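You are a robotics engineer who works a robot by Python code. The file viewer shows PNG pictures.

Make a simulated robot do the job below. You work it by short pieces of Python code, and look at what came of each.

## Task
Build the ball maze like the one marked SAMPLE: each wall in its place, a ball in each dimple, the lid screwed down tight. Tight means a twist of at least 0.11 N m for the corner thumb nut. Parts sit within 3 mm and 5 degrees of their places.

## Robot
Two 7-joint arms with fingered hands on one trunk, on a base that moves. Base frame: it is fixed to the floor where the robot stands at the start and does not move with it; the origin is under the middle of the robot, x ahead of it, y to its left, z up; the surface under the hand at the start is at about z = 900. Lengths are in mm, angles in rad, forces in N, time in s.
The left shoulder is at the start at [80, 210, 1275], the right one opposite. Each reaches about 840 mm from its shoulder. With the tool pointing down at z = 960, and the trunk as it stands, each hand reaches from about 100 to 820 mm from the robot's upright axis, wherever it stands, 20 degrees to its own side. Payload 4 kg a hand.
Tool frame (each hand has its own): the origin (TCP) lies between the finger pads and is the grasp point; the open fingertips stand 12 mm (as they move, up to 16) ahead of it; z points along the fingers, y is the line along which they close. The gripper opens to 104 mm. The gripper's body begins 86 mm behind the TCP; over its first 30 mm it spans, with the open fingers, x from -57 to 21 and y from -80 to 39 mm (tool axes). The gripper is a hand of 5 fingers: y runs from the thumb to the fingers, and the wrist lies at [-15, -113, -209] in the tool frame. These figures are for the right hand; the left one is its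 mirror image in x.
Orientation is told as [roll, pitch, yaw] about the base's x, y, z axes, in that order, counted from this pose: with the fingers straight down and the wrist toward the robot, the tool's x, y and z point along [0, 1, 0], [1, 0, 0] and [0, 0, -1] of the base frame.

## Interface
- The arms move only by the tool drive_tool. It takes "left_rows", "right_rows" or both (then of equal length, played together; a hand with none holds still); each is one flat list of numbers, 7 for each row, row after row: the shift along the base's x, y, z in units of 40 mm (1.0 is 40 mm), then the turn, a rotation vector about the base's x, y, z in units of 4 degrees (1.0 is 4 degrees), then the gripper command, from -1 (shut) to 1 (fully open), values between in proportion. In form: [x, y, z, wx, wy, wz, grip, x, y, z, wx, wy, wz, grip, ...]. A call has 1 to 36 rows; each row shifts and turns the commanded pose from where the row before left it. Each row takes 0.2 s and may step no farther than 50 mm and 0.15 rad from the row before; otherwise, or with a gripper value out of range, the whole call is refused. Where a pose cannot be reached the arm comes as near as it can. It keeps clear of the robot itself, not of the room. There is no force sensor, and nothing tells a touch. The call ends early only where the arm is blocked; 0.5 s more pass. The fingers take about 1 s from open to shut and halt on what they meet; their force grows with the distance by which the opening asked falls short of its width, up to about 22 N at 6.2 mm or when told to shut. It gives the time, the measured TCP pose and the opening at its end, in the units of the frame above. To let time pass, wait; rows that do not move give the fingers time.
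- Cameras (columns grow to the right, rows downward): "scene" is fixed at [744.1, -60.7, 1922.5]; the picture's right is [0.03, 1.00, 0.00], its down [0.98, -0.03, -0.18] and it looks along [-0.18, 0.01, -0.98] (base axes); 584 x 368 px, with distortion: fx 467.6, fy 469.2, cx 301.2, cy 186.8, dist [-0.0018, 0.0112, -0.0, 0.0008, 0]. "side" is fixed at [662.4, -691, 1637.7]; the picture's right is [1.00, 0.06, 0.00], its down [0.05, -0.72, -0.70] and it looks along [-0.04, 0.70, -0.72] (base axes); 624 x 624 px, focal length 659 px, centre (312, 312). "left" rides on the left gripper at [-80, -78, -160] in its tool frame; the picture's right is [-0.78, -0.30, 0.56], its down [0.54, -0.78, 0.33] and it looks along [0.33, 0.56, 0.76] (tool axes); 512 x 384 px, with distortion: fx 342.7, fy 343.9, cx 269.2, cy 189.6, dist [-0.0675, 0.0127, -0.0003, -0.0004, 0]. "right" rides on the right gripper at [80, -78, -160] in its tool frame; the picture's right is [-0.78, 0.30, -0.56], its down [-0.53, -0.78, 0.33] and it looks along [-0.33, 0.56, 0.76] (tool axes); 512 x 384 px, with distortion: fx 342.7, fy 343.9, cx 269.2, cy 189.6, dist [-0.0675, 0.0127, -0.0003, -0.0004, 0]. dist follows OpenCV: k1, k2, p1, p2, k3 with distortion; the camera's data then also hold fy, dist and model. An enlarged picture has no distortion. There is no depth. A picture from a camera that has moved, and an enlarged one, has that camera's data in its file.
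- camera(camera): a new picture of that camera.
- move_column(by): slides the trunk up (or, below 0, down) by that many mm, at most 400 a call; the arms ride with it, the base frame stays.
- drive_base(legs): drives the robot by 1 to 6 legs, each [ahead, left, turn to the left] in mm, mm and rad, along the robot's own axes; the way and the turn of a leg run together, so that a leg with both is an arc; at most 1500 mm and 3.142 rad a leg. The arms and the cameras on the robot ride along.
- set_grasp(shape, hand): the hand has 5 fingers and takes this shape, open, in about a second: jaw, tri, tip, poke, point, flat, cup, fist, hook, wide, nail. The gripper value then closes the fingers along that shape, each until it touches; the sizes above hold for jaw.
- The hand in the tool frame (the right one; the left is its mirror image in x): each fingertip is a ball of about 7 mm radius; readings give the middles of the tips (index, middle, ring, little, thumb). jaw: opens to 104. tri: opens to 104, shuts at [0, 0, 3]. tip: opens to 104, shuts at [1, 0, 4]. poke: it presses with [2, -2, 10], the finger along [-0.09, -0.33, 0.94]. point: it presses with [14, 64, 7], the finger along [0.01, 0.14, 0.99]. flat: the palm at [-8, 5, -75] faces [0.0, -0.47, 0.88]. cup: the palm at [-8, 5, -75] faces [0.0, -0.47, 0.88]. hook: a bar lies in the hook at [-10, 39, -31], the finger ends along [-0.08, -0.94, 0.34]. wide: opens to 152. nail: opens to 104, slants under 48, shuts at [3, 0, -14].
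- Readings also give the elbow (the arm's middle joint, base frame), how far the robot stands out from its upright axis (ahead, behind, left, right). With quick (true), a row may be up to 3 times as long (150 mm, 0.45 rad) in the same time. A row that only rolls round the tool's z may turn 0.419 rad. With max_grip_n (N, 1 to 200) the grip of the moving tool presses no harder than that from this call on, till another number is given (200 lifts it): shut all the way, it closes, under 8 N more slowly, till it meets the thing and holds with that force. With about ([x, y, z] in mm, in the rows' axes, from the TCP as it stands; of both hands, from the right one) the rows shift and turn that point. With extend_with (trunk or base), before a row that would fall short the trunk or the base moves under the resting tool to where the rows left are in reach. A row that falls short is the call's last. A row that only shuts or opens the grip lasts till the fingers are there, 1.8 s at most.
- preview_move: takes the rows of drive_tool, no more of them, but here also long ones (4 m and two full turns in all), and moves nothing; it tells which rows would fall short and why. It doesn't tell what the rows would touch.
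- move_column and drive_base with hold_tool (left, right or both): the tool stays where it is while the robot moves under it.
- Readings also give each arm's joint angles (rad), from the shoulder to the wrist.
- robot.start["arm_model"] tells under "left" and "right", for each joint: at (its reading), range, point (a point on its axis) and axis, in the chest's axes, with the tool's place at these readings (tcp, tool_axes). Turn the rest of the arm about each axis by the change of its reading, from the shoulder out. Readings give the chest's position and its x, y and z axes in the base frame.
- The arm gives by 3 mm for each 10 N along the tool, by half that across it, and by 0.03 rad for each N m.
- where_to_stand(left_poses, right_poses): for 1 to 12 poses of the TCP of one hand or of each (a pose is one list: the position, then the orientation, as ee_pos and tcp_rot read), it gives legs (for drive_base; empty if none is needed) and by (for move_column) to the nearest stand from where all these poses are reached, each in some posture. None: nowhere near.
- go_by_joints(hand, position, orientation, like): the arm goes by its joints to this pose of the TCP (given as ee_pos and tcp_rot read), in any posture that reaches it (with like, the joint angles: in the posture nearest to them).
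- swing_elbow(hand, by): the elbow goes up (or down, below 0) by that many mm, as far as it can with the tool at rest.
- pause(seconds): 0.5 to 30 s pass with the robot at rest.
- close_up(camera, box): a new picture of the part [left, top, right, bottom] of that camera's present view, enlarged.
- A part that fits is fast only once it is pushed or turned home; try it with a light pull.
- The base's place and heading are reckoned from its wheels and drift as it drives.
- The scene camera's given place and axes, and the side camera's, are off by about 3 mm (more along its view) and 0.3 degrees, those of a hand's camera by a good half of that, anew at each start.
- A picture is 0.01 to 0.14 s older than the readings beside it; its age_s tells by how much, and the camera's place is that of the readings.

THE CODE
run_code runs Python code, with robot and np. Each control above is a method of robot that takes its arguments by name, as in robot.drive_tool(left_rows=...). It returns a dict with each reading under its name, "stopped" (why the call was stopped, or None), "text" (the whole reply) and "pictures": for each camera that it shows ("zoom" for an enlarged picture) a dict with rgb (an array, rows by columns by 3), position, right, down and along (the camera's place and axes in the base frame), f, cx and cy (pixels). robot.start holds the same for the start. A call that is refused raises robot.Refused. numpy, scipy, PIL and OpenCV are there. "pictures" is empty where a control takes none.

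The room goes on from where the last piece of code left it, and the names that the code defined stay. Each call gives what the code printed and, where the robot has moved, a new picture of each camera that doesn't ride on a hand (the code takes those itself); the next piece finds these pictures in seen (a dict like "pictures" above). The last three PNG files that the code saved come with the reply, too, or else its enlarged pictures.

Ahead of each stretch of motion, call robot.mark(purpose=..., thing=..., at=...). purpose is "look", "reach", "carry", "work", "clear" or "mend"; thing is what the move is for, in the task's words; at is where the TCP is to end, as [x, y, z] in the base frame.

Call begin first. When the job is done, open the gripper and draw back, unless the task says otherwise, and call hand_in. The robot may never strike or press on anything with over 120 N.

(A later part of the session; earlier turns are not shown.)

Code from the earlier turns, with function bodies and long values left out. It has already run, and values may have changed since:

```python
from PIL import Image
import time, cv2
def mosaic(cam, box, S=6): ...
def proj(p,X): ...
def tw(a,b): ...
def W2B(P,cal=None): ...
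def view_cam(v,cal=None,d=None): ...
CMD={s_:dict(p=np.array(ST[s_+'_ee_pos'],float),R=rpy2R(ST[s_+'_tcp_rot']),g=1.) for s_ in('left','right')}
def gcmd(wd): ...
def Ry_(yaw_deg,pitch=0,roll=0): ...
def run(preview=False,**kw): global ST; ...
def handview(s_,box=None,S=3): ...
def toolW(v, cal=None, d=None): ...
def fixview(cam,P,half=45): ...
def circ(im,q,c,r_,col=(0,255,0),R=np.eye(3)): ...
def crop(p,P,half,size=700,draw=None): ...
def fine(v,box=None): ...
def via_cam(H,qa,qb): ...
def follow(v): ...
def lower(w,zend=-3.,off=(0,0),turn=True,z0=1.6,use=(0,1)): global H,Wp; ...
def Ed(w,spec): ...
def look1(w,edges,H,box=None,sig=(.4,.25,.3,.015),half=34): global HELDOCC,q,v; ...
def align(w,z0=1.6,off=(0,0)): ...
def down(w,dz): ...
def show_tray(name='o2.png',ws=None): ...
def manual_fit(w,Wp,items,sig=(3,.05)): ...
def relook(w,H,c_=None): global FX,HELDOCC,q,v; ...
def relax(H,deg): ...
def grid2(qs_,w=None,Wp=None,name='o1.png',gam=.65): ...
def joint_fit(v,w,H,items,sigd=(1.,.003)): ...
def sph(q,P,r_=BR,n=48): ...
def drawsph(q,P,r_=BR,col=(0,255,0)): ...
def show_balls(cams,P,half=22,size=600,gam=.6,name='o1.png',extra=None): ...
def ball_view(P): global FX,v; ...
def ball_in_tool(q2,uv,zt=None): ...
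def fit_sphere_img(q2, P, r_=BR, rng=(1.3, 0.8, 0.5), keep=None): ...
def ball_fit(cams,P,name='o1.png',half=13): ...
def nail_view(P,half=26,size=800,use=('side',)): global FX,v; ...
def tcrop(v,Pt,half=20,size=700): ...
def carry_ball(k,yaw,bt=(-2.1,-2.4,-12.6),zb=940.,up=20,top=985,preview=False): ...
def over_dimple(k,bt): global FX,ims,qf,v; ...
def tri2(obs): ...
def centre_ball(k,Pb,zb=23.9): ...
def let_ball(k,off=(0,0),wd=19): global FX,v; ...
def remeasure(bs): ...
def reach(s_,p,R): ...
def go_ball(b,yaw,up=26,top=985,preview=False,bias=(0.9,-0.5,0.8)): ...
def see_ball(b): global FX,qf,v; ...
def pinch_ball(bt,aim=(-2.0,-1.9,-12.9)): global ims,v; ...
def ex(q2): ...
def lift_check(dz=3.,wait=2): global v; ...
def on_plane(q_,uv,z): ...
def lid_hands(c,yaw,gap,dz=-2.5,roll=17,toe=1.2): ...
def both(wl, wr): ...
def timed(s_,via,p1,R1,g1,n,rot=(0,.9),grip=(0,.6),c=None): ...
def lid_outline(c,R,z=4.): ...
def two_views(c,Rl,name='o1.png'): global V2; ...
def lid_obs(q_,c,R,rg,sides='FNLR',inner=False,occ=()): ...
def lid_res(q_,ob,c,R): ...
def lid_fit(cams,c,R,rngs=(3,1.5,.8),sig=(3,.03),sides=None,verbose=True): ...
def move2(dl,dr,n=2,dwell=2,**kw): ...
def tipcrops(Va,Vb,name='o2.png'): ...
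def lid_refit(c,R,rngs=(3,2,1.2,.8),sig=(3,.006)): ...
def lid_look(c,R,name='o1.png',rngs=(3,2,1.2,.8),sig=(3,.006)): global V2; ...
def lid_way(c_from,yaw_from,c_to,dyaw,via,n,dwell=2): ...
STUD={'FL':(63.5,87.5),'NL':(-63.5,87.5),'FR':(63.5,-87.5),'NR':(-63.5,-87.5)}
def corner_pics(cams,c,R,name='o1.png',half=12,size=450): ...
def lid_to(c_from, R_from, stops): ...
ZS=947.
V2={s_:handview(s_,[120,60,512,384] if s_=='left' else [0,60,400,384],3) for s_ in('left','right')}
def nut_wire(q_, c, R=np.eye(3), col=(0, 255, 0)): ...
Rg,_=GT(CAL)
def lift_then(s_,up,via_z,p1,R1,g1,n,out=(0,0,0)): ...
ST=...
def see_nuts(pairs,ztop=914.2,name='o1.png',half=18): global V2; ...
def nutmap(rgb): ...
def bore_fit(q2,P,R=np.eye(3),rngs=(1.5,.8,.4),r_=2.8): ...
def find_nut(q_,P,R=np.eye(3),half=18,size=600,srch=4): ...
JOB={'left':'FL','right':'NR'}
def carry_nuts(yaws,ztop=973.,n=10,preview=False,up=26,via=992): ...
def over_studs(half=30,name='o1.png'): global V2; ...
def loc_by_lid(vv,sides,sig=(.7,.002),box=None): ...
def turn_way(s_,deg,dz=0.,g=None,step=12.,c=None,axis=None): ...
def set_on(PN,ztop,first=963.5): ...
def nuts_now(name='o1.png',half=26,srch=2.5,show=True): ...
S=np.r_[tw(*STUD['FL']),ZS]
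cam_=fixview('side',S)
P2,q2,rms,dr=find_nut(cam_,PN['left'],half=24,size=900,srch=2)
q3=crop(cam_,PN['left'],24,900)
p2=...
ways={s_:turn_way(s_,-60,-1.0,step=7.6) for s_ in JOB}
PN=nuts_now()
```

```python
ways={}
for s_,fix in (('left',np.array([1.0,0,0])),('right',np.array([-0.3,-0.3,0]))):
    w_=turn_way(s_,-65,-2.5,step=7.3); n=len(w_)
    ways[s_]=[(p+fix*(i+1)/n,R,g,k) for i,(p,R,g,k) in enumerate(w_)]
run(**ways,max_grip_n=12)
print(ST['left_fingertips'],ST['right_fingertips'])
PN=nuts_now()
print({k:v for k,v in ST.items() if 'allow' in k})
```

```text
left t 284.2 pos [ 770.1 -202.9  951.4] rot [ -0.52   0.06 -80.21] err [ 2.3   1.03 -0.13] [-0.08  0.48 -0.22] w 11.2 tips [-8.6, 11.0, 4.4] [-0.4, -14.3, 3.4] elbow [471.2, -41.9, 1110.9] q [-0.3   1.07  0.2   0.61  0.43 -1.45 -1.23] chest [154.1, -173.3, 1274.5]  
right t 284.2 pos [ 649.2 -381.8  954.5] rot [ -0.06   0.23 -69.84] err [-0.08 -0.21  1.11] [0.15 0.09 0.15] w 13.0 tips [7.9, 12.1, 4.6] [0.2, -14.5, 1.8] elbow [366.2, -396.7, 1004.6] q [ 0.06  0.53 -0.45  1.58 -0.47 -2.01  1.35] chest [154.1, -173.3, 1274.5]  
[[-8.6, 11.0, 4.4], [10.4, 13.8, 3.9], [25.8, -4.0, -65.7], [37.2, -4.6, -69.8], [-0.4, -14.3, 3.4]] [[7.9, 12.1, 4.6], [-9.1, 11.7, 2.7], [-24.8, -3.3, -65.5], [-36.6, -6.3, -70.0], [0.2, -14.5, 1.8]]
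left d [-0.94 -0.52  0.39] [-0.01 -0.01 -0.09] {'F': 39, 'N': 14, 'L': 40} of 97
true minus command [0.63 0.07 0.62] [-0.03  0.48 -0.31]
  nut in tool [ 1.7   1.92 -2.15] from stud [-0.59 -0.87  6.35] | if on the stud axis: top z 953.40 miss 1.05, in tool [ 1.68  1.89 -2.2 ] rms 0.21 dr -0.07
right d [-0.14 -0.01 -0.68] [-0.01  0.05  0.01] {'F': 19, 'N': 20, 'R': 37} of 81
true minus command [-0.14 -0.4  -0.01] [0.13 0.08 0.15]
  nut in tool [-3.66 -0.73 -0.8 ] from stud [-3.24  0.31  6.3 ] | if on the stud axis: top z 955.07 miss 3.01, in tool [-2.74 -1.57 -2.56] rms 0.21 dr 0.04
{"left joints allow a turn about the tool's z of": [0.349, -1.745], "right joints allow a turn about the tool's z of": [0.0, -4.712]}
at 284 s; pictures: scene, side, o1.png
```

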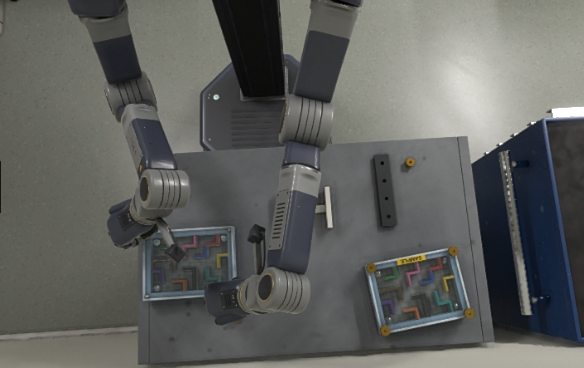

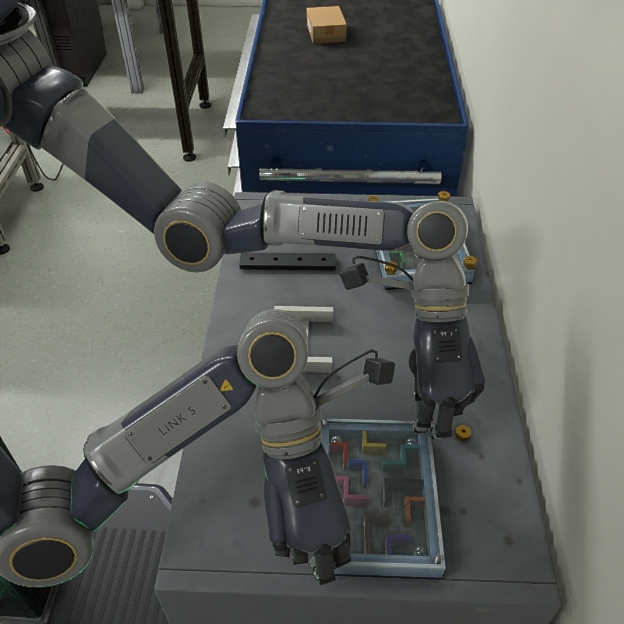

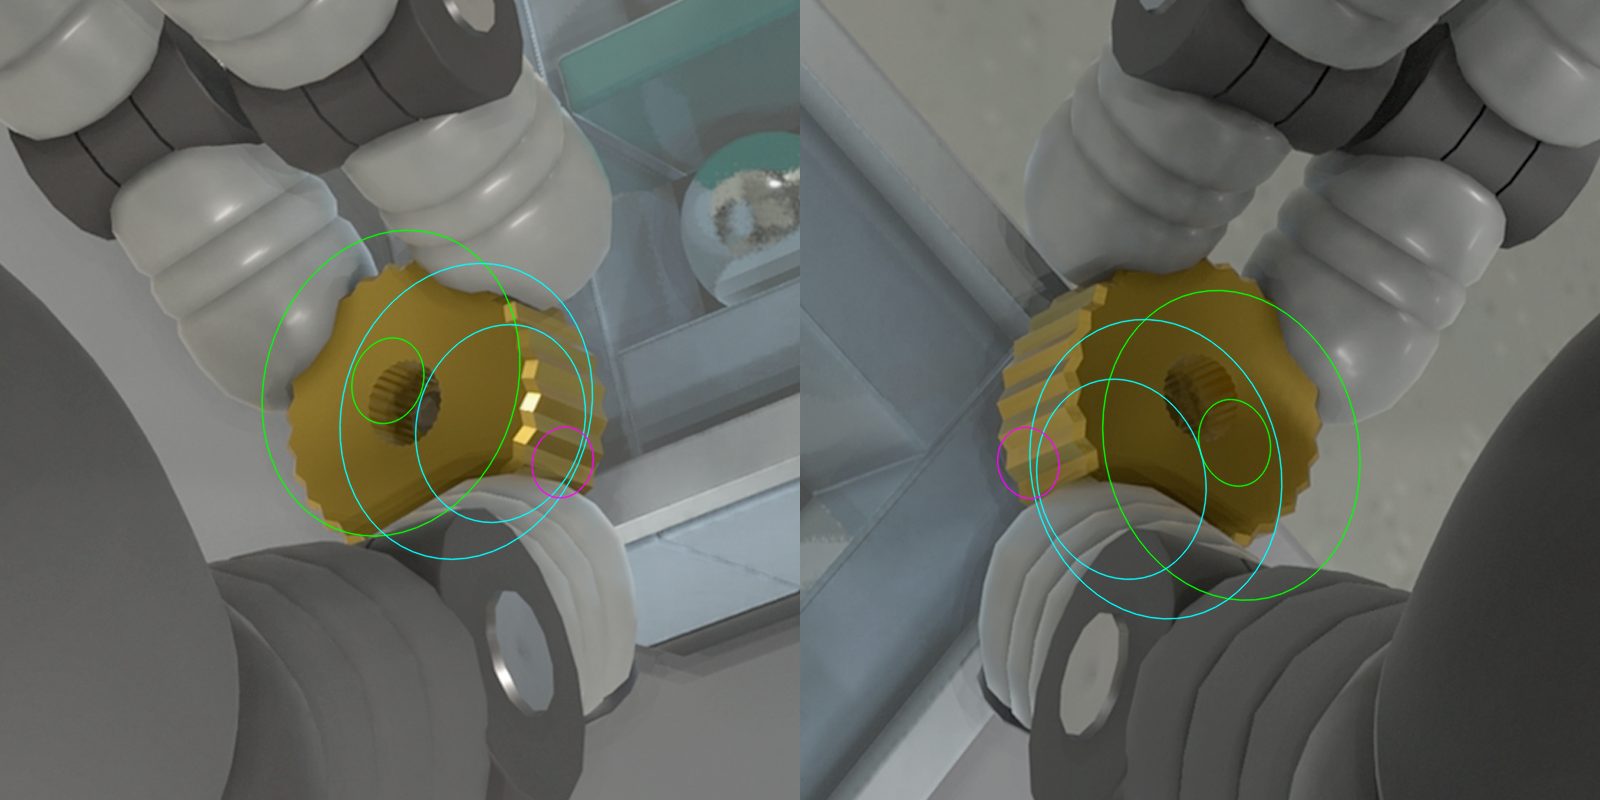

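```python
NT={'left':np.array([1.86,0.75,-1.36]),'right':np.array([-0.3,0.94,-0.5])}
for s_,k in JOB.items():
    Rv,tv=toolW(V2[s_]); P=Rv@NT[s_]+tv; print(s_,P.round(2),(P-np.r_[tw(*STUD[k]),ZS]).round(2))
a=robot.close_up(camera='side',box=[395,385,475,465])['pictures']['zoom']['rgb']
b=robot.close_up(camera='side',box=[280,520,360,600])['pictures']['zoom']['rgb']
Image.fromarray(np.hstack([a,b])).save('o2.png')
```

```text
left [ 772.38 -204.2   952.56] [-0.63  0.3   5.56]
right [ 651.14 -382.88  953.  ] [ 0.49 -0.1   6.  ]
at 284 s; pictures: o2.png
```

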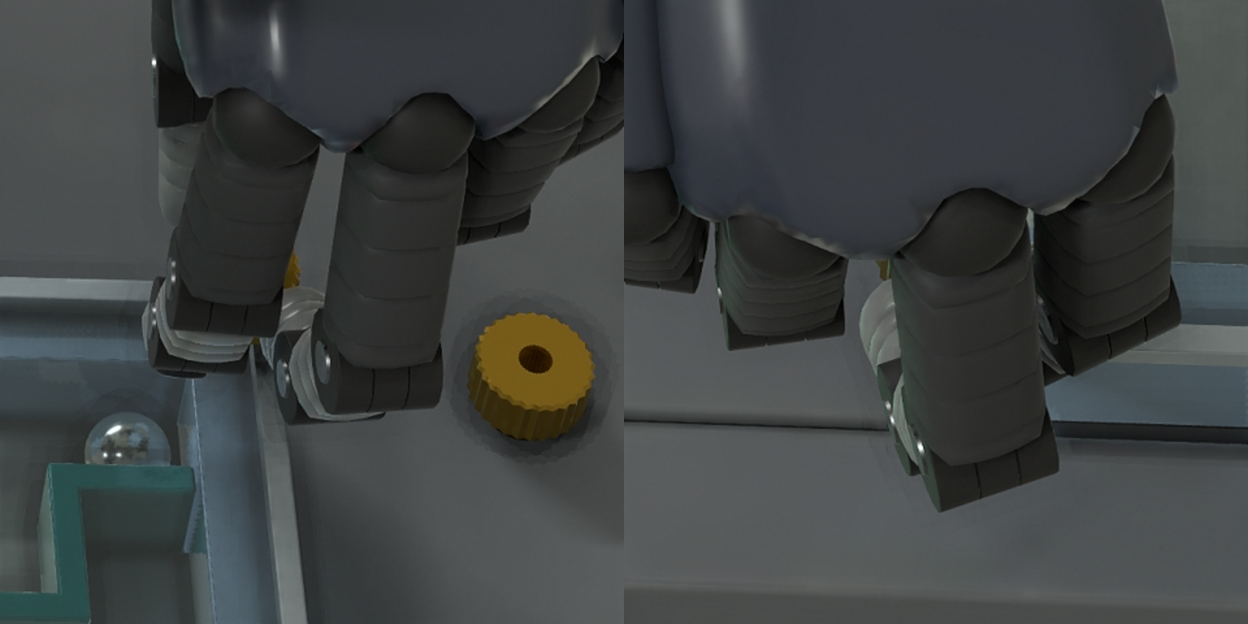

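```python
def nut_z(name='o1.png',half=26,show=True,job=None,fit=False):
    ims=[]; out={}
    for s_,k in (job or JOB).items():
        V2[s_]=vv=handview(s_,[150,60,512,384] if s_=='left' else [0,60,380,384],3); loc_by_lid(vv,'FNLR'); follow(vv); Rv,tv=toolW(vv)
        qf=fine(vv,[225,200,345,320] if s_=='left' else [190,200,310,320]); P=Rv@NT[s_]+tv; out[s_]=P
        print('  nut top by hand pose',P.round(2),'from stud',(P-np.r_[tw(*STUD[k]),ZS]).round(2))
        q2=crop(qf,P,half,800); q2['rgb']=(255*(q2['rgb']/255.)**.65).astype(np.uint8); nut_wire(q2,P); ims.append(q2['rgb'])
    if show: Image.fromarray(np.hstack(ims)).save(name)
    return out
robot.mark(purpose='work',thing='thumb nuts',at=[round(float(x),1) for x in CMD['right']['p']-[0,0,3.5]])
ways={s_:[(CMD[s_]['p']+[0,0,-3.5],CMD[s_]['R'],-1,3),(CMD[s_]['p']+[0,0,-3.5],CMD[s_]['R'],-1,1)] for s_ in JOB}
run(**ways,max_grip_n=12)
PN=nut_z()
```

```text
left t 285.2 pos [ 768.9 -204.8  950.5] rot [ -0.23  -0.06 -80.16] err [ 1.1  -0.87  2.47] [-0.14  0.17 -0.16] w 11.2 tips [-8.6, 11.0, 4.4] [-0.4, -14.3, 3.4] elbow [471.2, -41.9, 1110.9] q [-0.29  1.07  0.21  0.61  0.43 -1.44 -1.23] chest [151.9, -173.0, 1277.2]  
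right t 285.2 pos [ 649.3 -380.6  949.7] rot [  0.06   0.11 -69.79] err [ 0.02  0.99 -0.19] [ 0.08 -0.06  0.21] w 13.5 tips [7.9, 12.1, 4.6] [0.2, -14.5, 1.8] elbow [361.9, -399.0, 1006.8] q [ 0.06  0.52 -0.45  1.58 -0.47 -2.    1.35] chest [151.9, -173.0, 1277.2]  
left d [-0.66  1.05  0.71] [-0.04  0.02  0.04] {'F': 40, 'N': 13, 'L': 40} of 98
true minus command [0.67 0.03 3.17] [-0.14  0.27 -0.1 ]
  nut top by hand pose [ 772.42 -204.23  951.62] from stud [-0.6   0.28  4.62]
right d [-0.12 -0.42  1.53] [0.   0.   0.05] {'F': 19, 'N': 19, 'R': 35} of 74
true minus command [-0.42 -0.36  0.88] [ 0.05 -0.11  0.23]
  nut top by hand pose [ 650.86 -382.85  950.39] from stud [ 0.21 -0.07  3.39]
at 285 s; pictures: scene, side, o1.png
```

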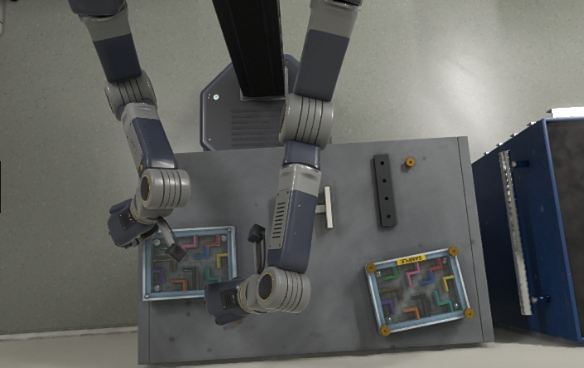

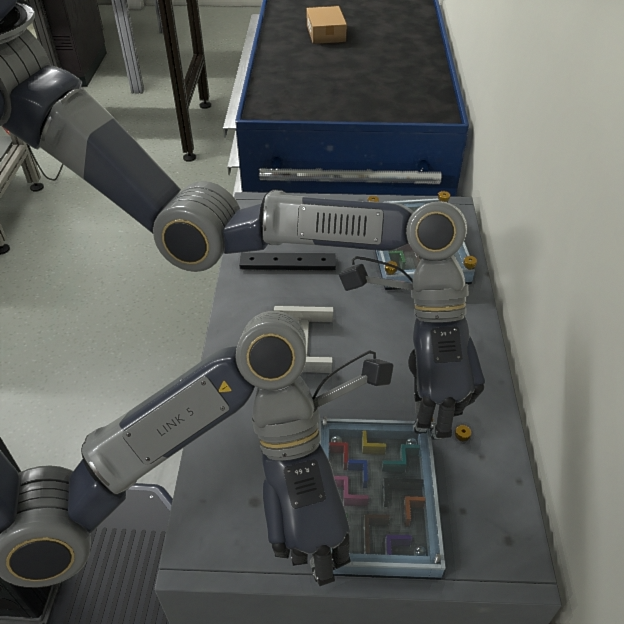

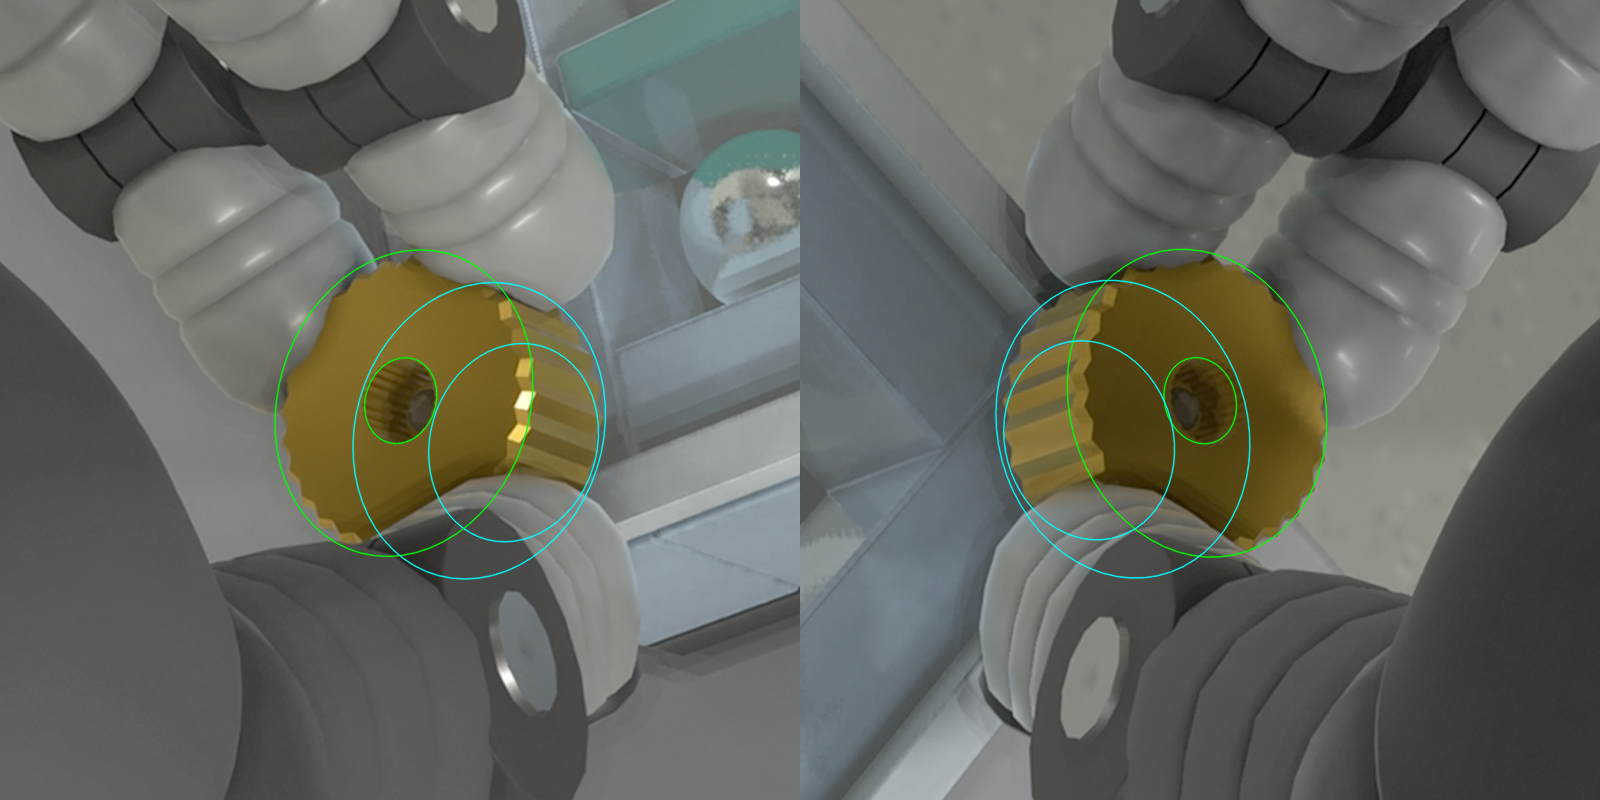

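```python
AIM={'left':np.array([0.2,1.0,0.]),'right':np.array([-0.2,1.0,0.])}
BIAS={'left':np.array([0.6,0,0.]),'right':np.array([-0.3,-0.3,0.])}
def yaw_of(R): return np.degrees(np.arctan2(R[1,1],R[0,1]))
def on_nut(s_,yaw,ztop):
    R=Rg.T@Ry_(yaw); return W2B(np.r_[tw(*STUD[JOB[s_]]),ztop])-R@AIM[s_]-BIAS[s_],R
def arc(s_,y0,y1,z0,z1,g,step=8.3,n=None):
    n=n or int(np.ceil(abs(y1-y0)/step)); return [(*on_nut(s_,y0+(y1-y0)*i/n,z0+(z1-z0)*i/n),g,1) for i in range(1,n+1)]
def back_way(s_,y1,ztop,n=None,wd=28):
    y0=yaw_of(CMD[s_]['R']); g=gcmd(wd)
    return [(*on_nut(s_,y0,ztop),g,1),(*on_nut(s_,y0,ztop),g,1)]+arc(s_,y0,y1,ztop,ztop,g,n=n)
print([ (yaw_of(CMD[s_]['R']),on_nut(s_,yaw_of(CMD[s_]['R']),951)[0]-CMD[s_]['p']) for s_ in JOB]); print(Rg.round(4))
ways={'left':back_way('left',50,951.2,n=16),'right':back_way('right',62,950.3,n=16)}
run(**ways,preview=True)
```

```text
[(np.float64(-79.9928239040555), array([2.26, 0.29, 3.9 ])), (np.float64(-69.9928203267883), array([-0.44,  0.03,  1.99]))]
[[ 1.  0. -0.]
 [-0.  1.  0.]
 [ 0. -0.  1.]]
18 rows: every row is in reach
left fingertips at the last pose, as now bent (base frame): [[785.0, -203.0, 949.0], [772.0, -189.0, 949.0], [749.0, -192.0, 1019.0], [740.0, -185.0, 1023.0], [762.0, -216.0, 950.0]]
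right fingertips at the last pose, as now bent (base frame): [[646.0, -370.0, 946.0], [661.0, -378.0, 947.0], [668.0, -400.0, 1015.0], [678.0, -407.0, 1020.0], [641.0, -396.0, 948.0]]
at 285 s; pictures: scene, side
```

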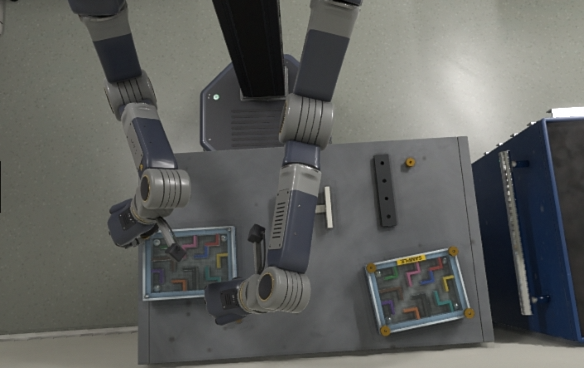

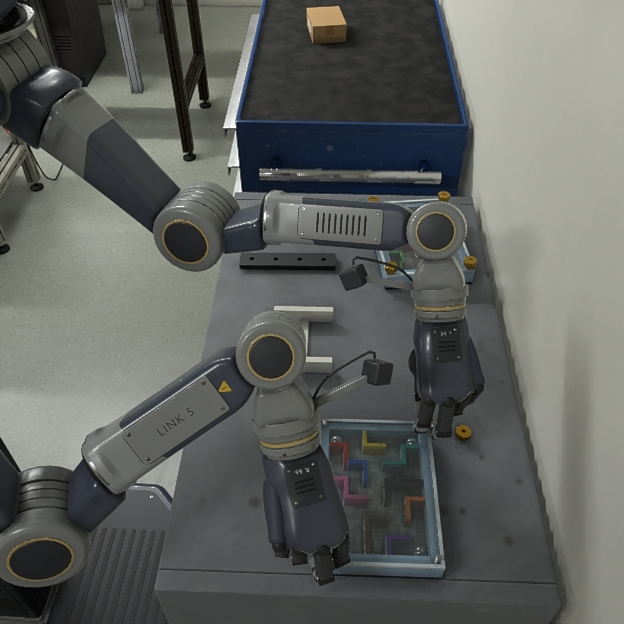

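```python
def back_way(s_,y1,ztop,n=None,wd=28):
    c=CMD[s_]; y0=yaw_of(c['R']); g=gcmd(wd); p0,R0=on_nut(s_,y0,ztop)
    return [(np.r_[c['p'][:2],(c['p'][2]+p0[2])/2],c['R'],g,1),(p0,R0,g,1)]+arc(s_,y0,y1,ztop,ztop,g,n=n)
ways={'left':back_way('left',50,951.2,n=16),'right':back_way('right',62,950.3,n=16)}
robot.mark(purpose='work',thing='thumb nuts',at=[round(float(x),1) for x in ways['right'][-1][0]])
run(**ways)
print(ST['left_fingertips'],ST['right_fingertips'])
NT={s_:AIM[s_].copy() for s_ in AIM}
def free_nuts(z0,name='o1.png',half=20,job=None):
    ims=[]
    for s_,k in (job or JOB).items():
        V2[s_]=vv=handview(s_,[150,60,512,384] if s_=='left' else [0,60,380,384],3); loc_by_lid(vv,'FNLR'); follow(vv); Rv,tv=toolW(vv)
        qf=fine(vv,[225,200,345,320] if s_=='left' else [190,200,310,320]); S=np.r_[tw(*STUD[k]),z0[s_]]
        print('  nut (assumed) in tool',(Rv.T@(S-tv)).round(2))
        q2=crop(qf,S,half,800); q2['rgb']=(255*(q2['rgb']/255.)**.65).astype(np.uint8); RAW[s_]=dict(q2,rgb=q2['rgb'].copy()); nut_wire(q2,S); circ(q2['rgb'],q2,np.r_[S[:2],ZS],1.5,(255,0,255)); ims.append(q2['rgb'])
    Image.fromarray(np.hstack(ims)).save(name)
RAW={}
free_nuts({'left':951.2,'right':950.3})
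```

```text
left t 289.2 pos [ 770.4 -205.4  953.2] rot [ 0.    0.11 49.73] err [0.46 0.08 1.07] [-0.13  0.03 -0.27] w 28.8 tips [-8.9, 22.0, 4.0] [0.3, -22.2, 2.7] elbow [425.3, -127.6, 1122.4] q [-0.67  1.1   0.22  0.57 -0.84 -1.54  1.4 ] chest [152.8, -173.5, 1274.3]  
right t 289.2 pos [ 647.9 -383.9  950.3] rot [ 0.23  0.06 61.94] err [-0.44 -0.54 -0.88] [ 0.01  0.19 -0.07] w 28.9 tips [8.8, 20.8, 3.5] [-0.4, -22.4, 2.8] elbow [340.6, -476.5, 1014.1] q [ 0.6   0.57 -0.46  1.52  0.86 -1.71 -0.99] chest [152.8, -173.5, 1274.3]  
[[-8.9, 22.0, 4.0], [8.5, 20.8, 4.2], [24.8, -7.7, -54.9], [36.3, -7.9, -62.2], [0.3, -22.2, 2.7]] [[8.8, 20.8, 3.5], [-8.5, 20.9, 3.8], [-25.5, -6.8, -55.2], [-35.4, -7.8, -61.6], [-0.4, -22.4, 2.8]]
left d [1.1  0.63 0.34] [ 0.01 -0.    0.02] {'F': 36, 'L': 13} of 49
true minus command [1.95 0.07 1.77] [-0.18  0.02 -0.25]
  nut (assumed) in tool [1.18 0.08 1.77]
right d [0.35 0.85 0.81] [-0.03 -0.04  0.14] {'F': 16, 'N': 51, 'R': 12} of 81
true minus command [-0.1   0.4  -0.15] [-0.01  0.14  0.08]
  nut (assumed) in tool [-0.35  0.28 -0.15]
at 289 s; pictures: scene, side, o1.png
```

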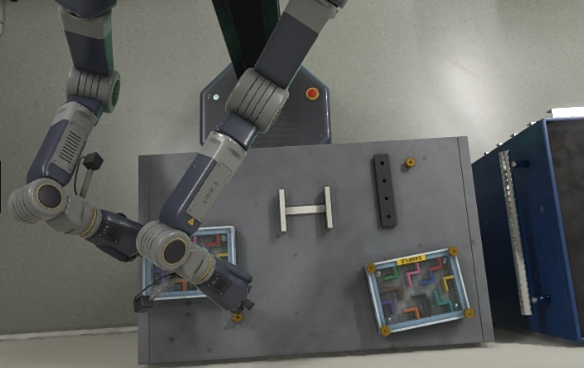

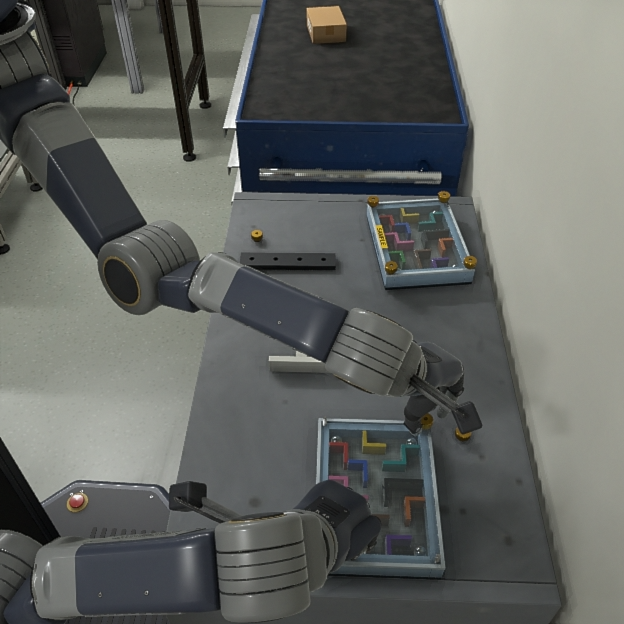

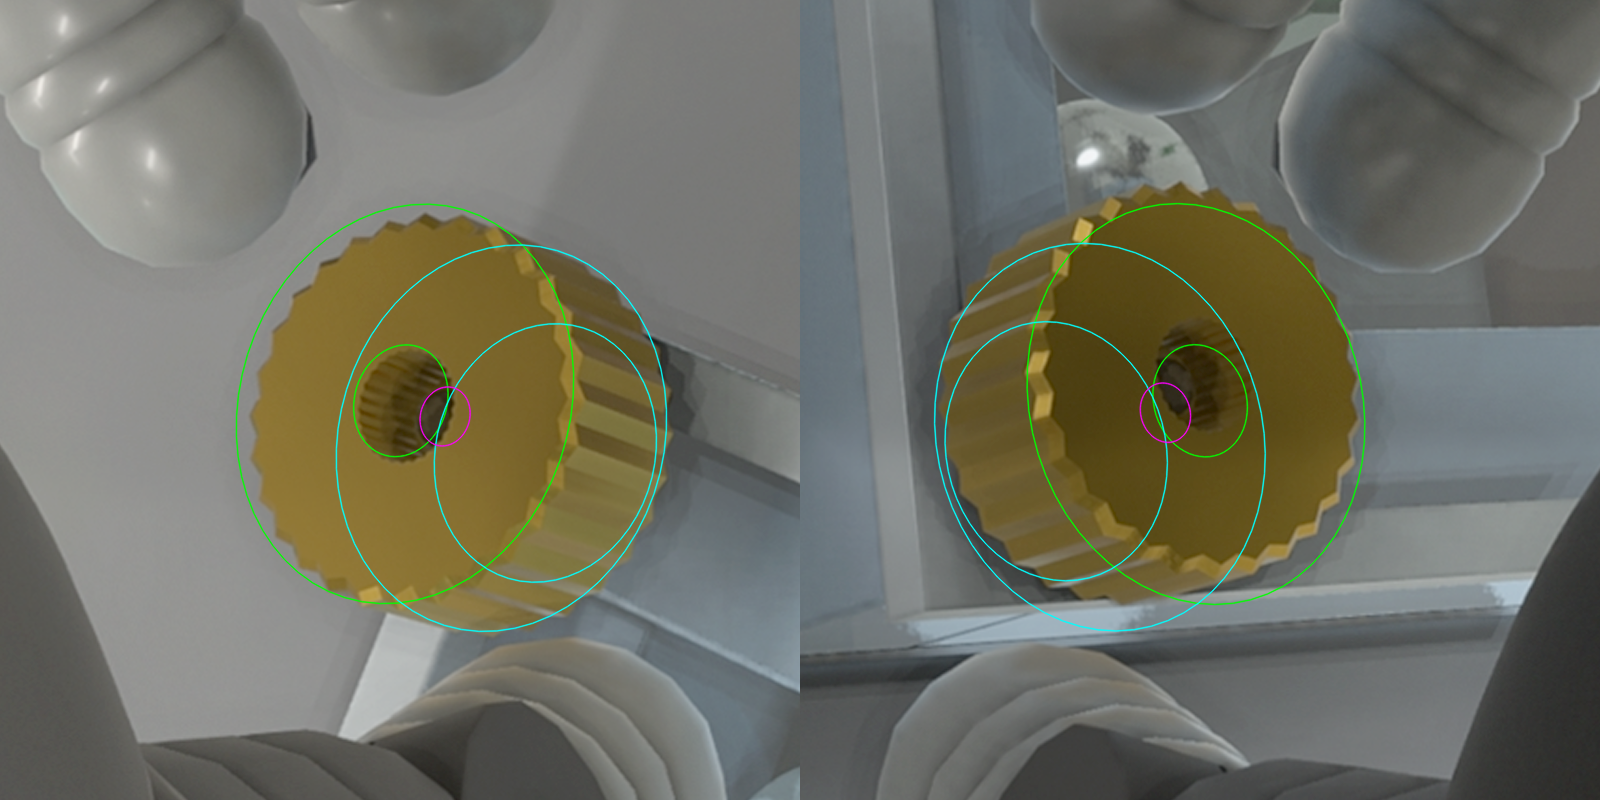

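```python
def bias(s_,yaw):
    if s_=='left' and JOB[s_]=='FL':
        t=np.clip((yaw+80)/65,0,1); return np.array([0.65,0.05,0.6])*(1-t)+np.array([1.9,0.1,1.2])*t
    return BIAS[s_]
BIAS['right']=np.array([-0.4,-0.3,0.])
def on_nut(s_,yaw,ztop):
    R=Rg.T@Ry_(yaw); return W2B(np.r_[tw(*STUD[JOB[s_]]),ztop])-R@AIM[s_]-bias(s_,yaw),R
def fwd_way(s_,y1,z0,z1,n=None,press=0.8):
    y0=yaw_of(CMD[s_]['R']); p0,R0=on_nut(s_,y0,z0)
    return [(p0,R0,gcmd(18),1),(p0,R0,-1,1),(p0,R0,-1,1),(p0-[0,0,press],R0,-1,1)]+arc(s_,y0,y1,z0-press,z1-press,-1,n=n)
ways={'left':fwd_way('left',-82,951.,950.,n=16),'right':fwd_way('right',-70,950.,949.,n=16)}
robot.mark(purpose='work',thing='thumb nuts',at=[round(float(x),1) for x in ways['right'][-1][0]])
run(**ways,max_grip_n=14)
print(ST['left_fingertips'],ST['right_fingertips'])
free_nuts({'left':951.,'right':950.})
```

```text
left t 294.2 pos [ 771.3 -203.7  950.2] rot [ -0.29   0.06 -82.51] err [ 1.25 -0.02  0.67] [-0.03  0.25 -0.51] w 12.5 tips [-8.1, 12.2, 3.7] [-0.6, -12.6, 3.3] elbow [475.0, -39.4, 1121.4] q [-0.28  1.1   0.2   0.56  0.44 -1.45 -1.28] chest [152.6, -172.1, 1275.0]  
right t 294.2 pos [ 647.5 -381.3  948.2] rot [  0.     0.23 -70.24] err [-1.43  0.26 -0.88] [ 0.17  0.04 -0.25] w 10.7 tips [10.2, 10.3, 4.2] [-1.7, -14.3, 2.9] elbow [362.9, -394.1, 1005.5] q [ 0.05  0.52 -0.45  1.57 -0.47 -2.    1.36] chest [152.6, -172.1, 1275.0]  
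[[-8.1, 12.2, 3.7], [8.9, 12.7, 3.9], [25.3, -4.6, -64.9], [36.8, -6.0, -69.8], [-0.6, -12.6, 3.3]] [[10.2, 10.3, 4.2], [-9.1, 13.3, 4.0], [-25.4, -3.7, -65.4], [-37.6, -5.7, -71.1], [-1.7, -14.3, 2.9]]
left d [-1.05  0.35  0.27] [-0.03  0.01  0.02] {'F': 36, 'N': 12, 'L': 41} of 95
true minus command [0.32 0.32 1.56] [-0.1   0.34 -0.51]
  nut (assumed) in tool [ 0.5   1.31 -0.84]
right d [1.1  0.   1.27] [ 0.01 -0.01  0.05] {'F': 18, 'N': 17, 'R': 33} of 69
true minus command [ 0.35 -0.41 -0.27] [ 0.18 -0.   -0.19]
  nut (assumed) in tool [-0.86  0.63 -2.07]
at 294 s; pictures: scene, side, o1.png
```

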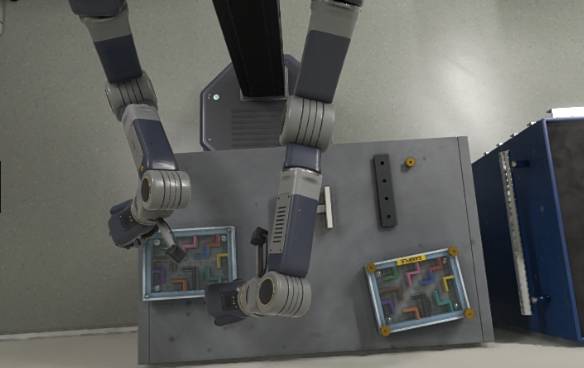

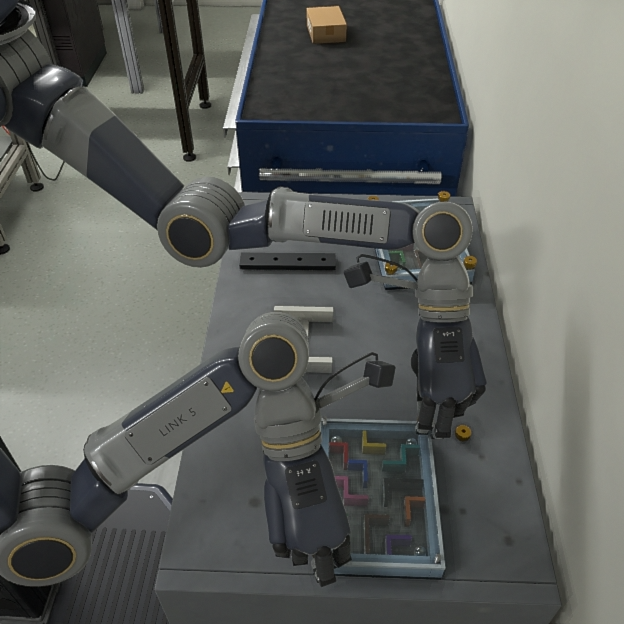

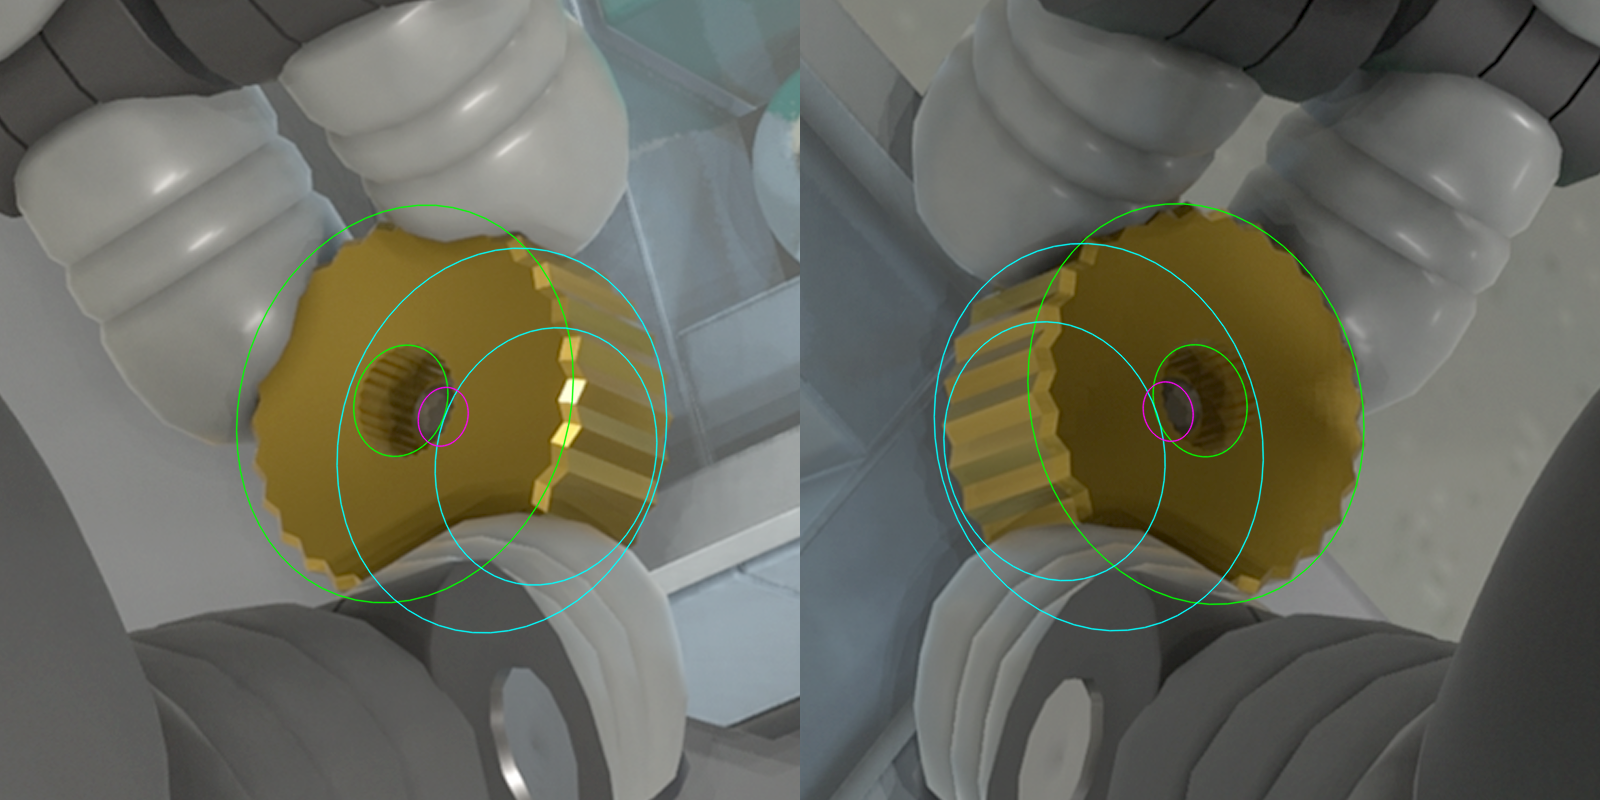

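```python
def bore_pics(z0,half=5,size=500,job=None):
    ims=[]
    for s_,k in (job or JOB).items():
        vv=V2[s_]; S=np.r_[tw(*STUD[k]),z0[s_]]; u=proj(view_cam(vv,d=vv['d']),S)[0]
        q0=RAW[s_]; q2=crop(q0,S,half,size); f=q2['rgb'].astype(float); f=(f/np.percentile(f,99.5)).clip(0,1)**.8*255; ims.append(f.astype(np.uint8))
    return np.hstack(ims)
a=bore_pics({'left':951.,'right':950.})
s1=robot.close_up(camera='side',box=[378,252,406,280])['pictures']['zoom']['rgb']; s2=robot.close_up(camera='side',box=[456,248,484,276])['pictures']['zoom']['rgb']
b=np.hstack([cv2.resize(x,(500,500)) for x in(s1,s2)])
Image.fromarray(np.vstack([a,b])).save('o2.png')
```

```text
at 294 s; pictures: o2.png
```

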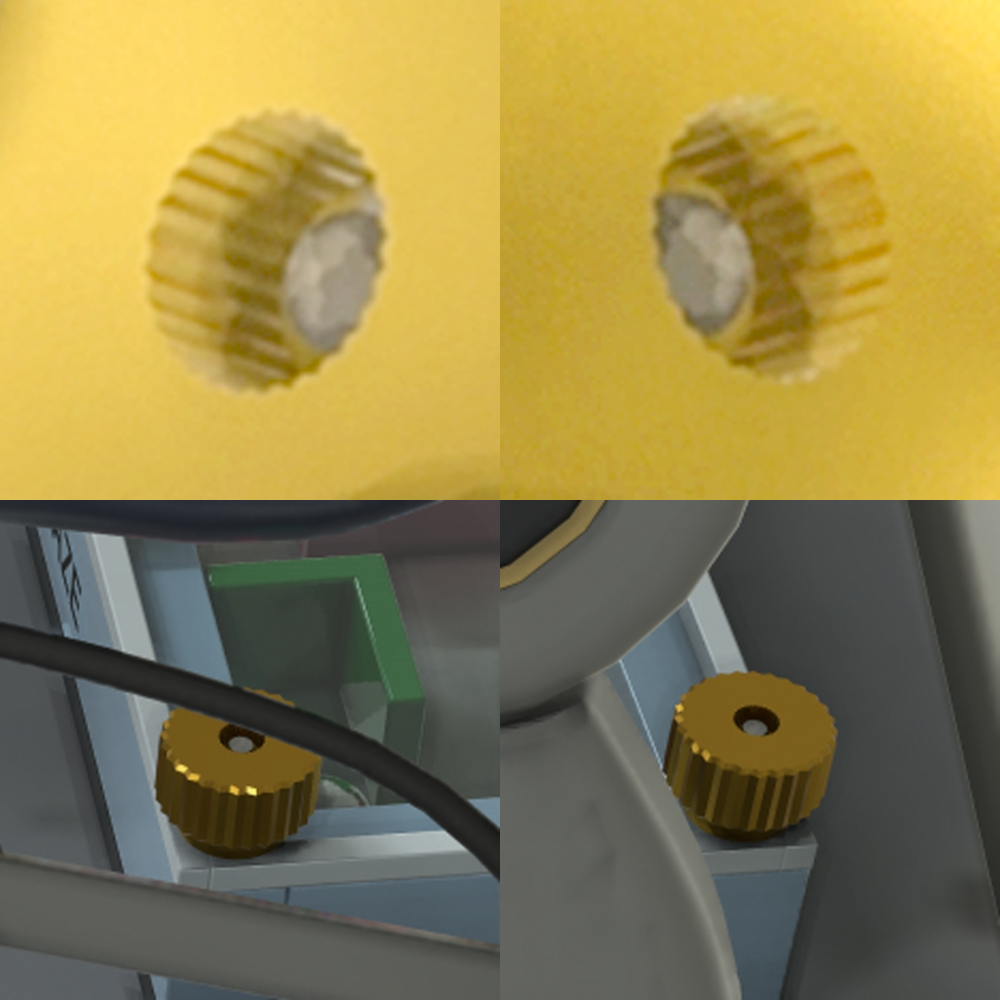

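```python
import glob
import json,re
fs=sorted(glob.glob('pics/*_zoom.json'),key=lambda f:int(re.findall(r'\d+',f)[0]))[-140:]
print(json.load(open(fs[-3])))
L=[]
for f in fs:
    j=json.load(open(f)); L.append((int(re.findall(r'\d+',f)[0]),j))
for n,j in L[-100:]:
    if j.get('f',0)>1900: print(n,[round(x) for x in j['position']],round(j['f']),round(j['cx']),round(j['cy']),end=' | ')
```

```text
{'position': [697.9, -282.8, 1107.2], 'right': [-0.6299, -0.5431, 0.5551], 'down': [-0.7663, 0.5508, -0.3306], 'along': [-0.1262, -0.6337, -0.7632], 'f': 2022.5, 'cx': 265.9, 'cy': -391.5, 'age_s': 0.031}
1874 [678, -141, 1113] 2054 266 -62 | 1875 [678, -141, 1113] 2048 55 -62 | 1876 [678, -141, 1113] 2022 266 -392 | 1877 [678, -141, 1113] 2011 58 -389 | 1887 [698, -282, 1114] 2048 477 -62 | 1888 [698, -282, 1114] 2054 266 -62 | 1889 [698, -282, 1114] 2014 474 -390 | 1890 [698, -282, 1114] 2022 266 -392 | 1892 [662, -691, 1638] 5138 -647 -569 | 1893 [662, -691, 1638] 5138 250 -1622 | 1904 [678, -142, 1111] 2054 266 -62 | 1905 [678, -142, 1111] 2048 55 -62 | 1906 [678, -142, 1111] 2022 266 -392 | 1907 [678, -142, 1111] 2011 58 -389 | 1917 [697, -282, 1109] 2048 477 -62 | 1918 [697, -282, 1109] 2054 266 -62 | 1919 [697, -282, 1109] 2014 474 -390 | 1920 [697, -282, 1109] 2022 266 -392 | 1934 [782, -318, 1114] 2054 266 -62 | 1935 [782, -318, 1114] 2048 55 -62 | 1936 [782, -318, 1114] 2022 266 -392 | 1937 [782, -318, 1114] 2011 58 -389 | 1947 [541, -415, 1110] 2048 477 -62 | 1948 [541, -415, 1110] 2054 266 -62 | 1949 [541, -415, 1110] 2014 474 -390 | 1950 [541, -415, 1110] 2022 266 -392 | 1962 [683, -137, 1112] 2054 266 -62 | 1963 [683, -137, 1112] 2048 55 -62 | 1964 [683, -137, 1112] 2022 266 -392 | 1965 [683, -137, 1112] 2011 58 -389 | 1975 [698, -283, 1107] 2048 477 -62 | 1976 [698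, -283, 1107] 2054 266 -62 | 1977 [698, -283, 1107] 2014 474 -390 | 1978 [698, -283, 1107] 2022 266 -392 | 1980 [662, -691, 1638] 10540 -968 1048 | 1981 [662, -691, 1638] 10540 -2216 1112 |
at 294 s; pictures: none, as the robot has not moved
```

```python
def load_mosaic(ns):
    tiles=[]
    for n in ns:
        j=json.load(open(f'pics/{n}_zoom.json')); j['rgb']=np.array(Image.open(f'pics/{n}_zoom.png').convert('RGB')); tiles.append(j)
    f=2048.; W_,H_=800,800; cx,cy=(300 if tiles[0]['cx']<400 else 480),-50
    acc=np.zeros((H_,W_,3),np.float32); wt=np.zeros((H_,W_),np.float32)
    for t in tiles:
        s=f/t['f']; M=np.array([[s,0,cx-s*t['cx']],[0,s,cy-s*t['cy']]]); hh,ww=t['rgb'].shape[:2]
        m=np.minimum.outer(np.minimum(np.arange(hh),np.arange(hh)[::-1]),np.minimum(np.arange(ww),np.arange(ww)[::-1])).astype(np.float32); m=np.clip(m-1,0,None)**2
        a=cv2.warpAffine(t['rgb'].astype(np.float32),M,(W_,H_),flags=cv2.INTER_CUBIC,borderMode=cv2.BORDER_REPLICATE); mm=cv2.warpAffine(m,M,(W_,H_)); acc+=a*mm[...,None]; wt+=mm
    return np.clip(acc/np.maximum(wt,1e-6)[...,None],0,255).astype(np.uint8)
def bore_cut(im,half=45,size=400):
    f=im.astype(np.float32); m=((f[...,0]>f[...,2]*1.8)&(f[...,0]>20)).astype(np.uint8); m=cv2.morphologyEx(m,cv2.MORPH_OPEN,np.ones((5,5)))
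    n,lab,st,ce=cv2.connectedComponentsWithStats(m); i=1+st[1:,4].argmax(); c=ce[i]; return c
rows=[]
for sets in ([1874,1904,1934,1962],[1887,1917,1947,1975]):
    r=[]
    for n in sets:
        im=load_mosaic(range(n,n+4)); c=bore_cut(im)+([-18,-8] if sets[0]==1874 else [18,-8]); x,y=c.astype(int)
        f=cv2.resize(im[y-50:y+50,x-50:x+50],(400,400),interpolation=cv2.INTER_CUBIC).astype(float); r.append(((f/np.percentile(f,99.5)).clip(0,1)**.8*255).astype(np.uint8))
    rows.append(np.hstack(r))
Image.fromarray(np.vstack(rows)).save('o2.png'); robot.camera(camera='scene');
```

```text
at 294 s; pictures: o2.png
```

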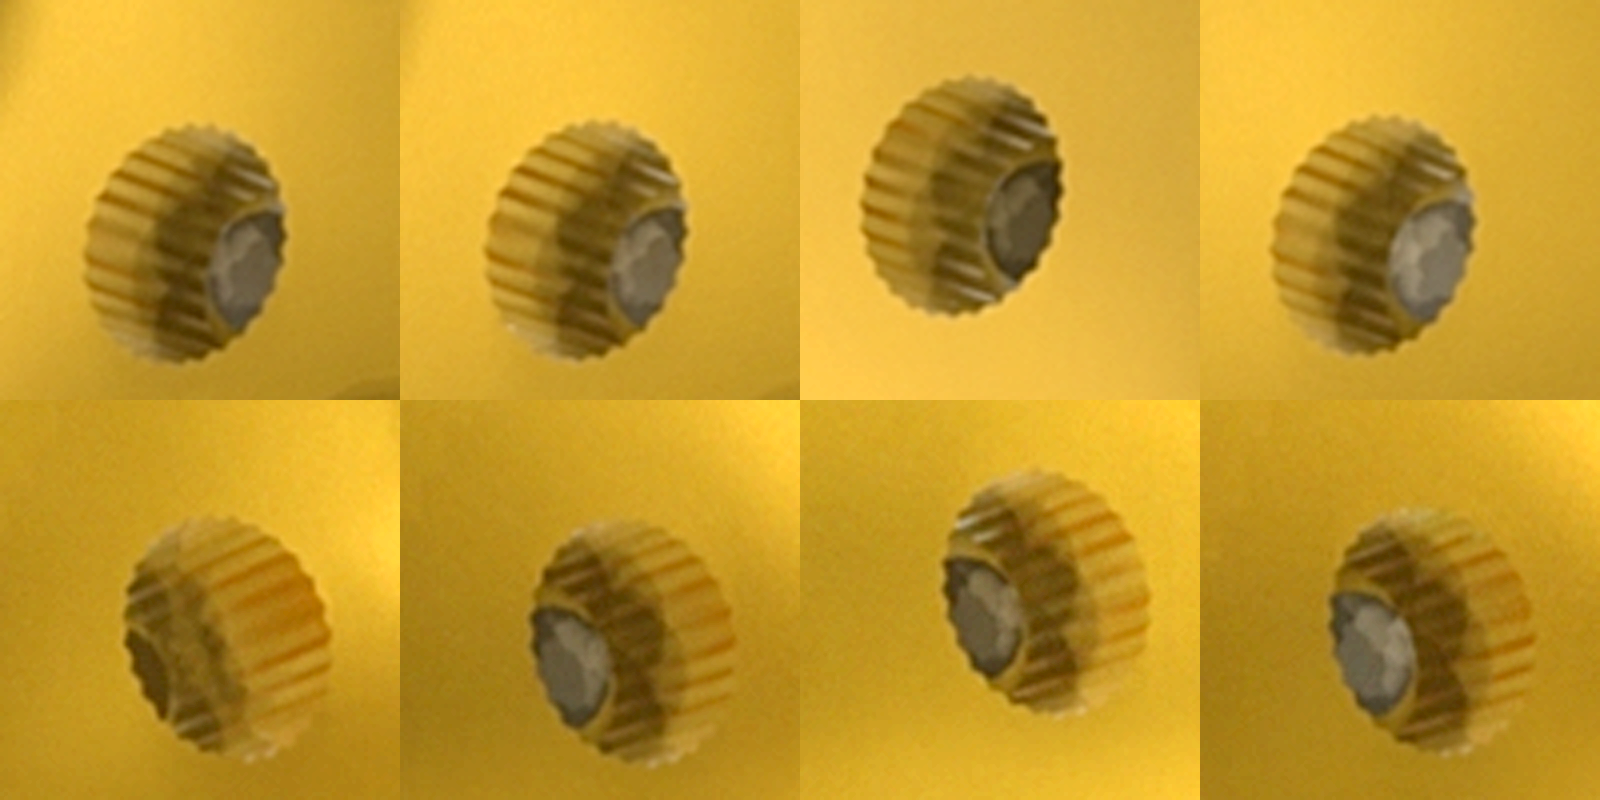

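```python
YR={'left':(51,-85),'right':(66,-70)}
ZN={'left':950.6,'right':950.3}
def cycle_way(s_,z,dz=-0.3,n=16,wd=27,ydone=None):
    c=CMD[s_]; y0=yaw_of(c['R']); ya,yb=YR[s_]; yb=yb if ydone is None else ydone; g=gcmd(wd); off=c['p']-on_nut(s_,y0,z)[0]
    back=arc(s_,y0,ya,z,z,g,n=n); back=[(p+off*max(0,1-(i+1)/3),R,g_,k) for i,(p,R,g_,k) in enumerate(back)]
    nf=max(1,int(np.ceil(abs(yb-ya)/abs(YR[s_][1]-ya)*n)))
    return [(c['p'],c['R'],g,1)]+back+[(back[-1][0],back[-1][1],-1,1)]+arc(s_,ya,yb,z,z+dz,-1,n=nf)
def bores(name='o2.png',job=None,save=True):
    r=[];big=[]
    for s_ in (job or JOB):
        im=mosaic(s_,[225,200,345,320] if s_=='left' else [190,200,310,320]); a=im['rgb']; c=bore_cut(a)+([-18,-8] if s_=='left' else [18,-8]); x,y=c.astype(int)
        f=cv2.resize(a[y-50:y+50,x-50:x+50],(400,400),interpolation=cv2.INTER_CUBIC).astype(float); r.append(((f/np.percentile(f,99.5)).clip(0,1)**.8*255).astype(np.uint8))
        M=np.array([[1,0,200.-x],[0,1,200.-y]]); big.append((255*(cv2.warpAffine(a,M,(400,400))/255.)**.65).astype(np.uint8))
    out=np.vstack([np.hstack(r),np.hstack(big)])
    if save: Image.fromarray(out).save(name)
    return out
run(**{s_:cycle_way(s_,ZN[s_]) for s_ in JOB},preview=True)
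```

```text
34 rows: every row is in reach
left fingertips at the last pose, as now bent (base frame): [[765.0, -217.0, 947.0], [782.0, -216.0, 947.0], [796.0, -197.0, 1016.0], [808.0, -195.0, 1021.0], [771.0, -191.0, 948.0]]
right fingertips at the last pose, as now bent (base frame): [[661.0, -389.0, 945.0], [644.0, -398.0, 945.0], [623.0, -387.0, 1015.0], [611.0, -390.0, 1020.0], [643.0, -370.0, 946.0]]
at 294 s; pictures: scene, side
```

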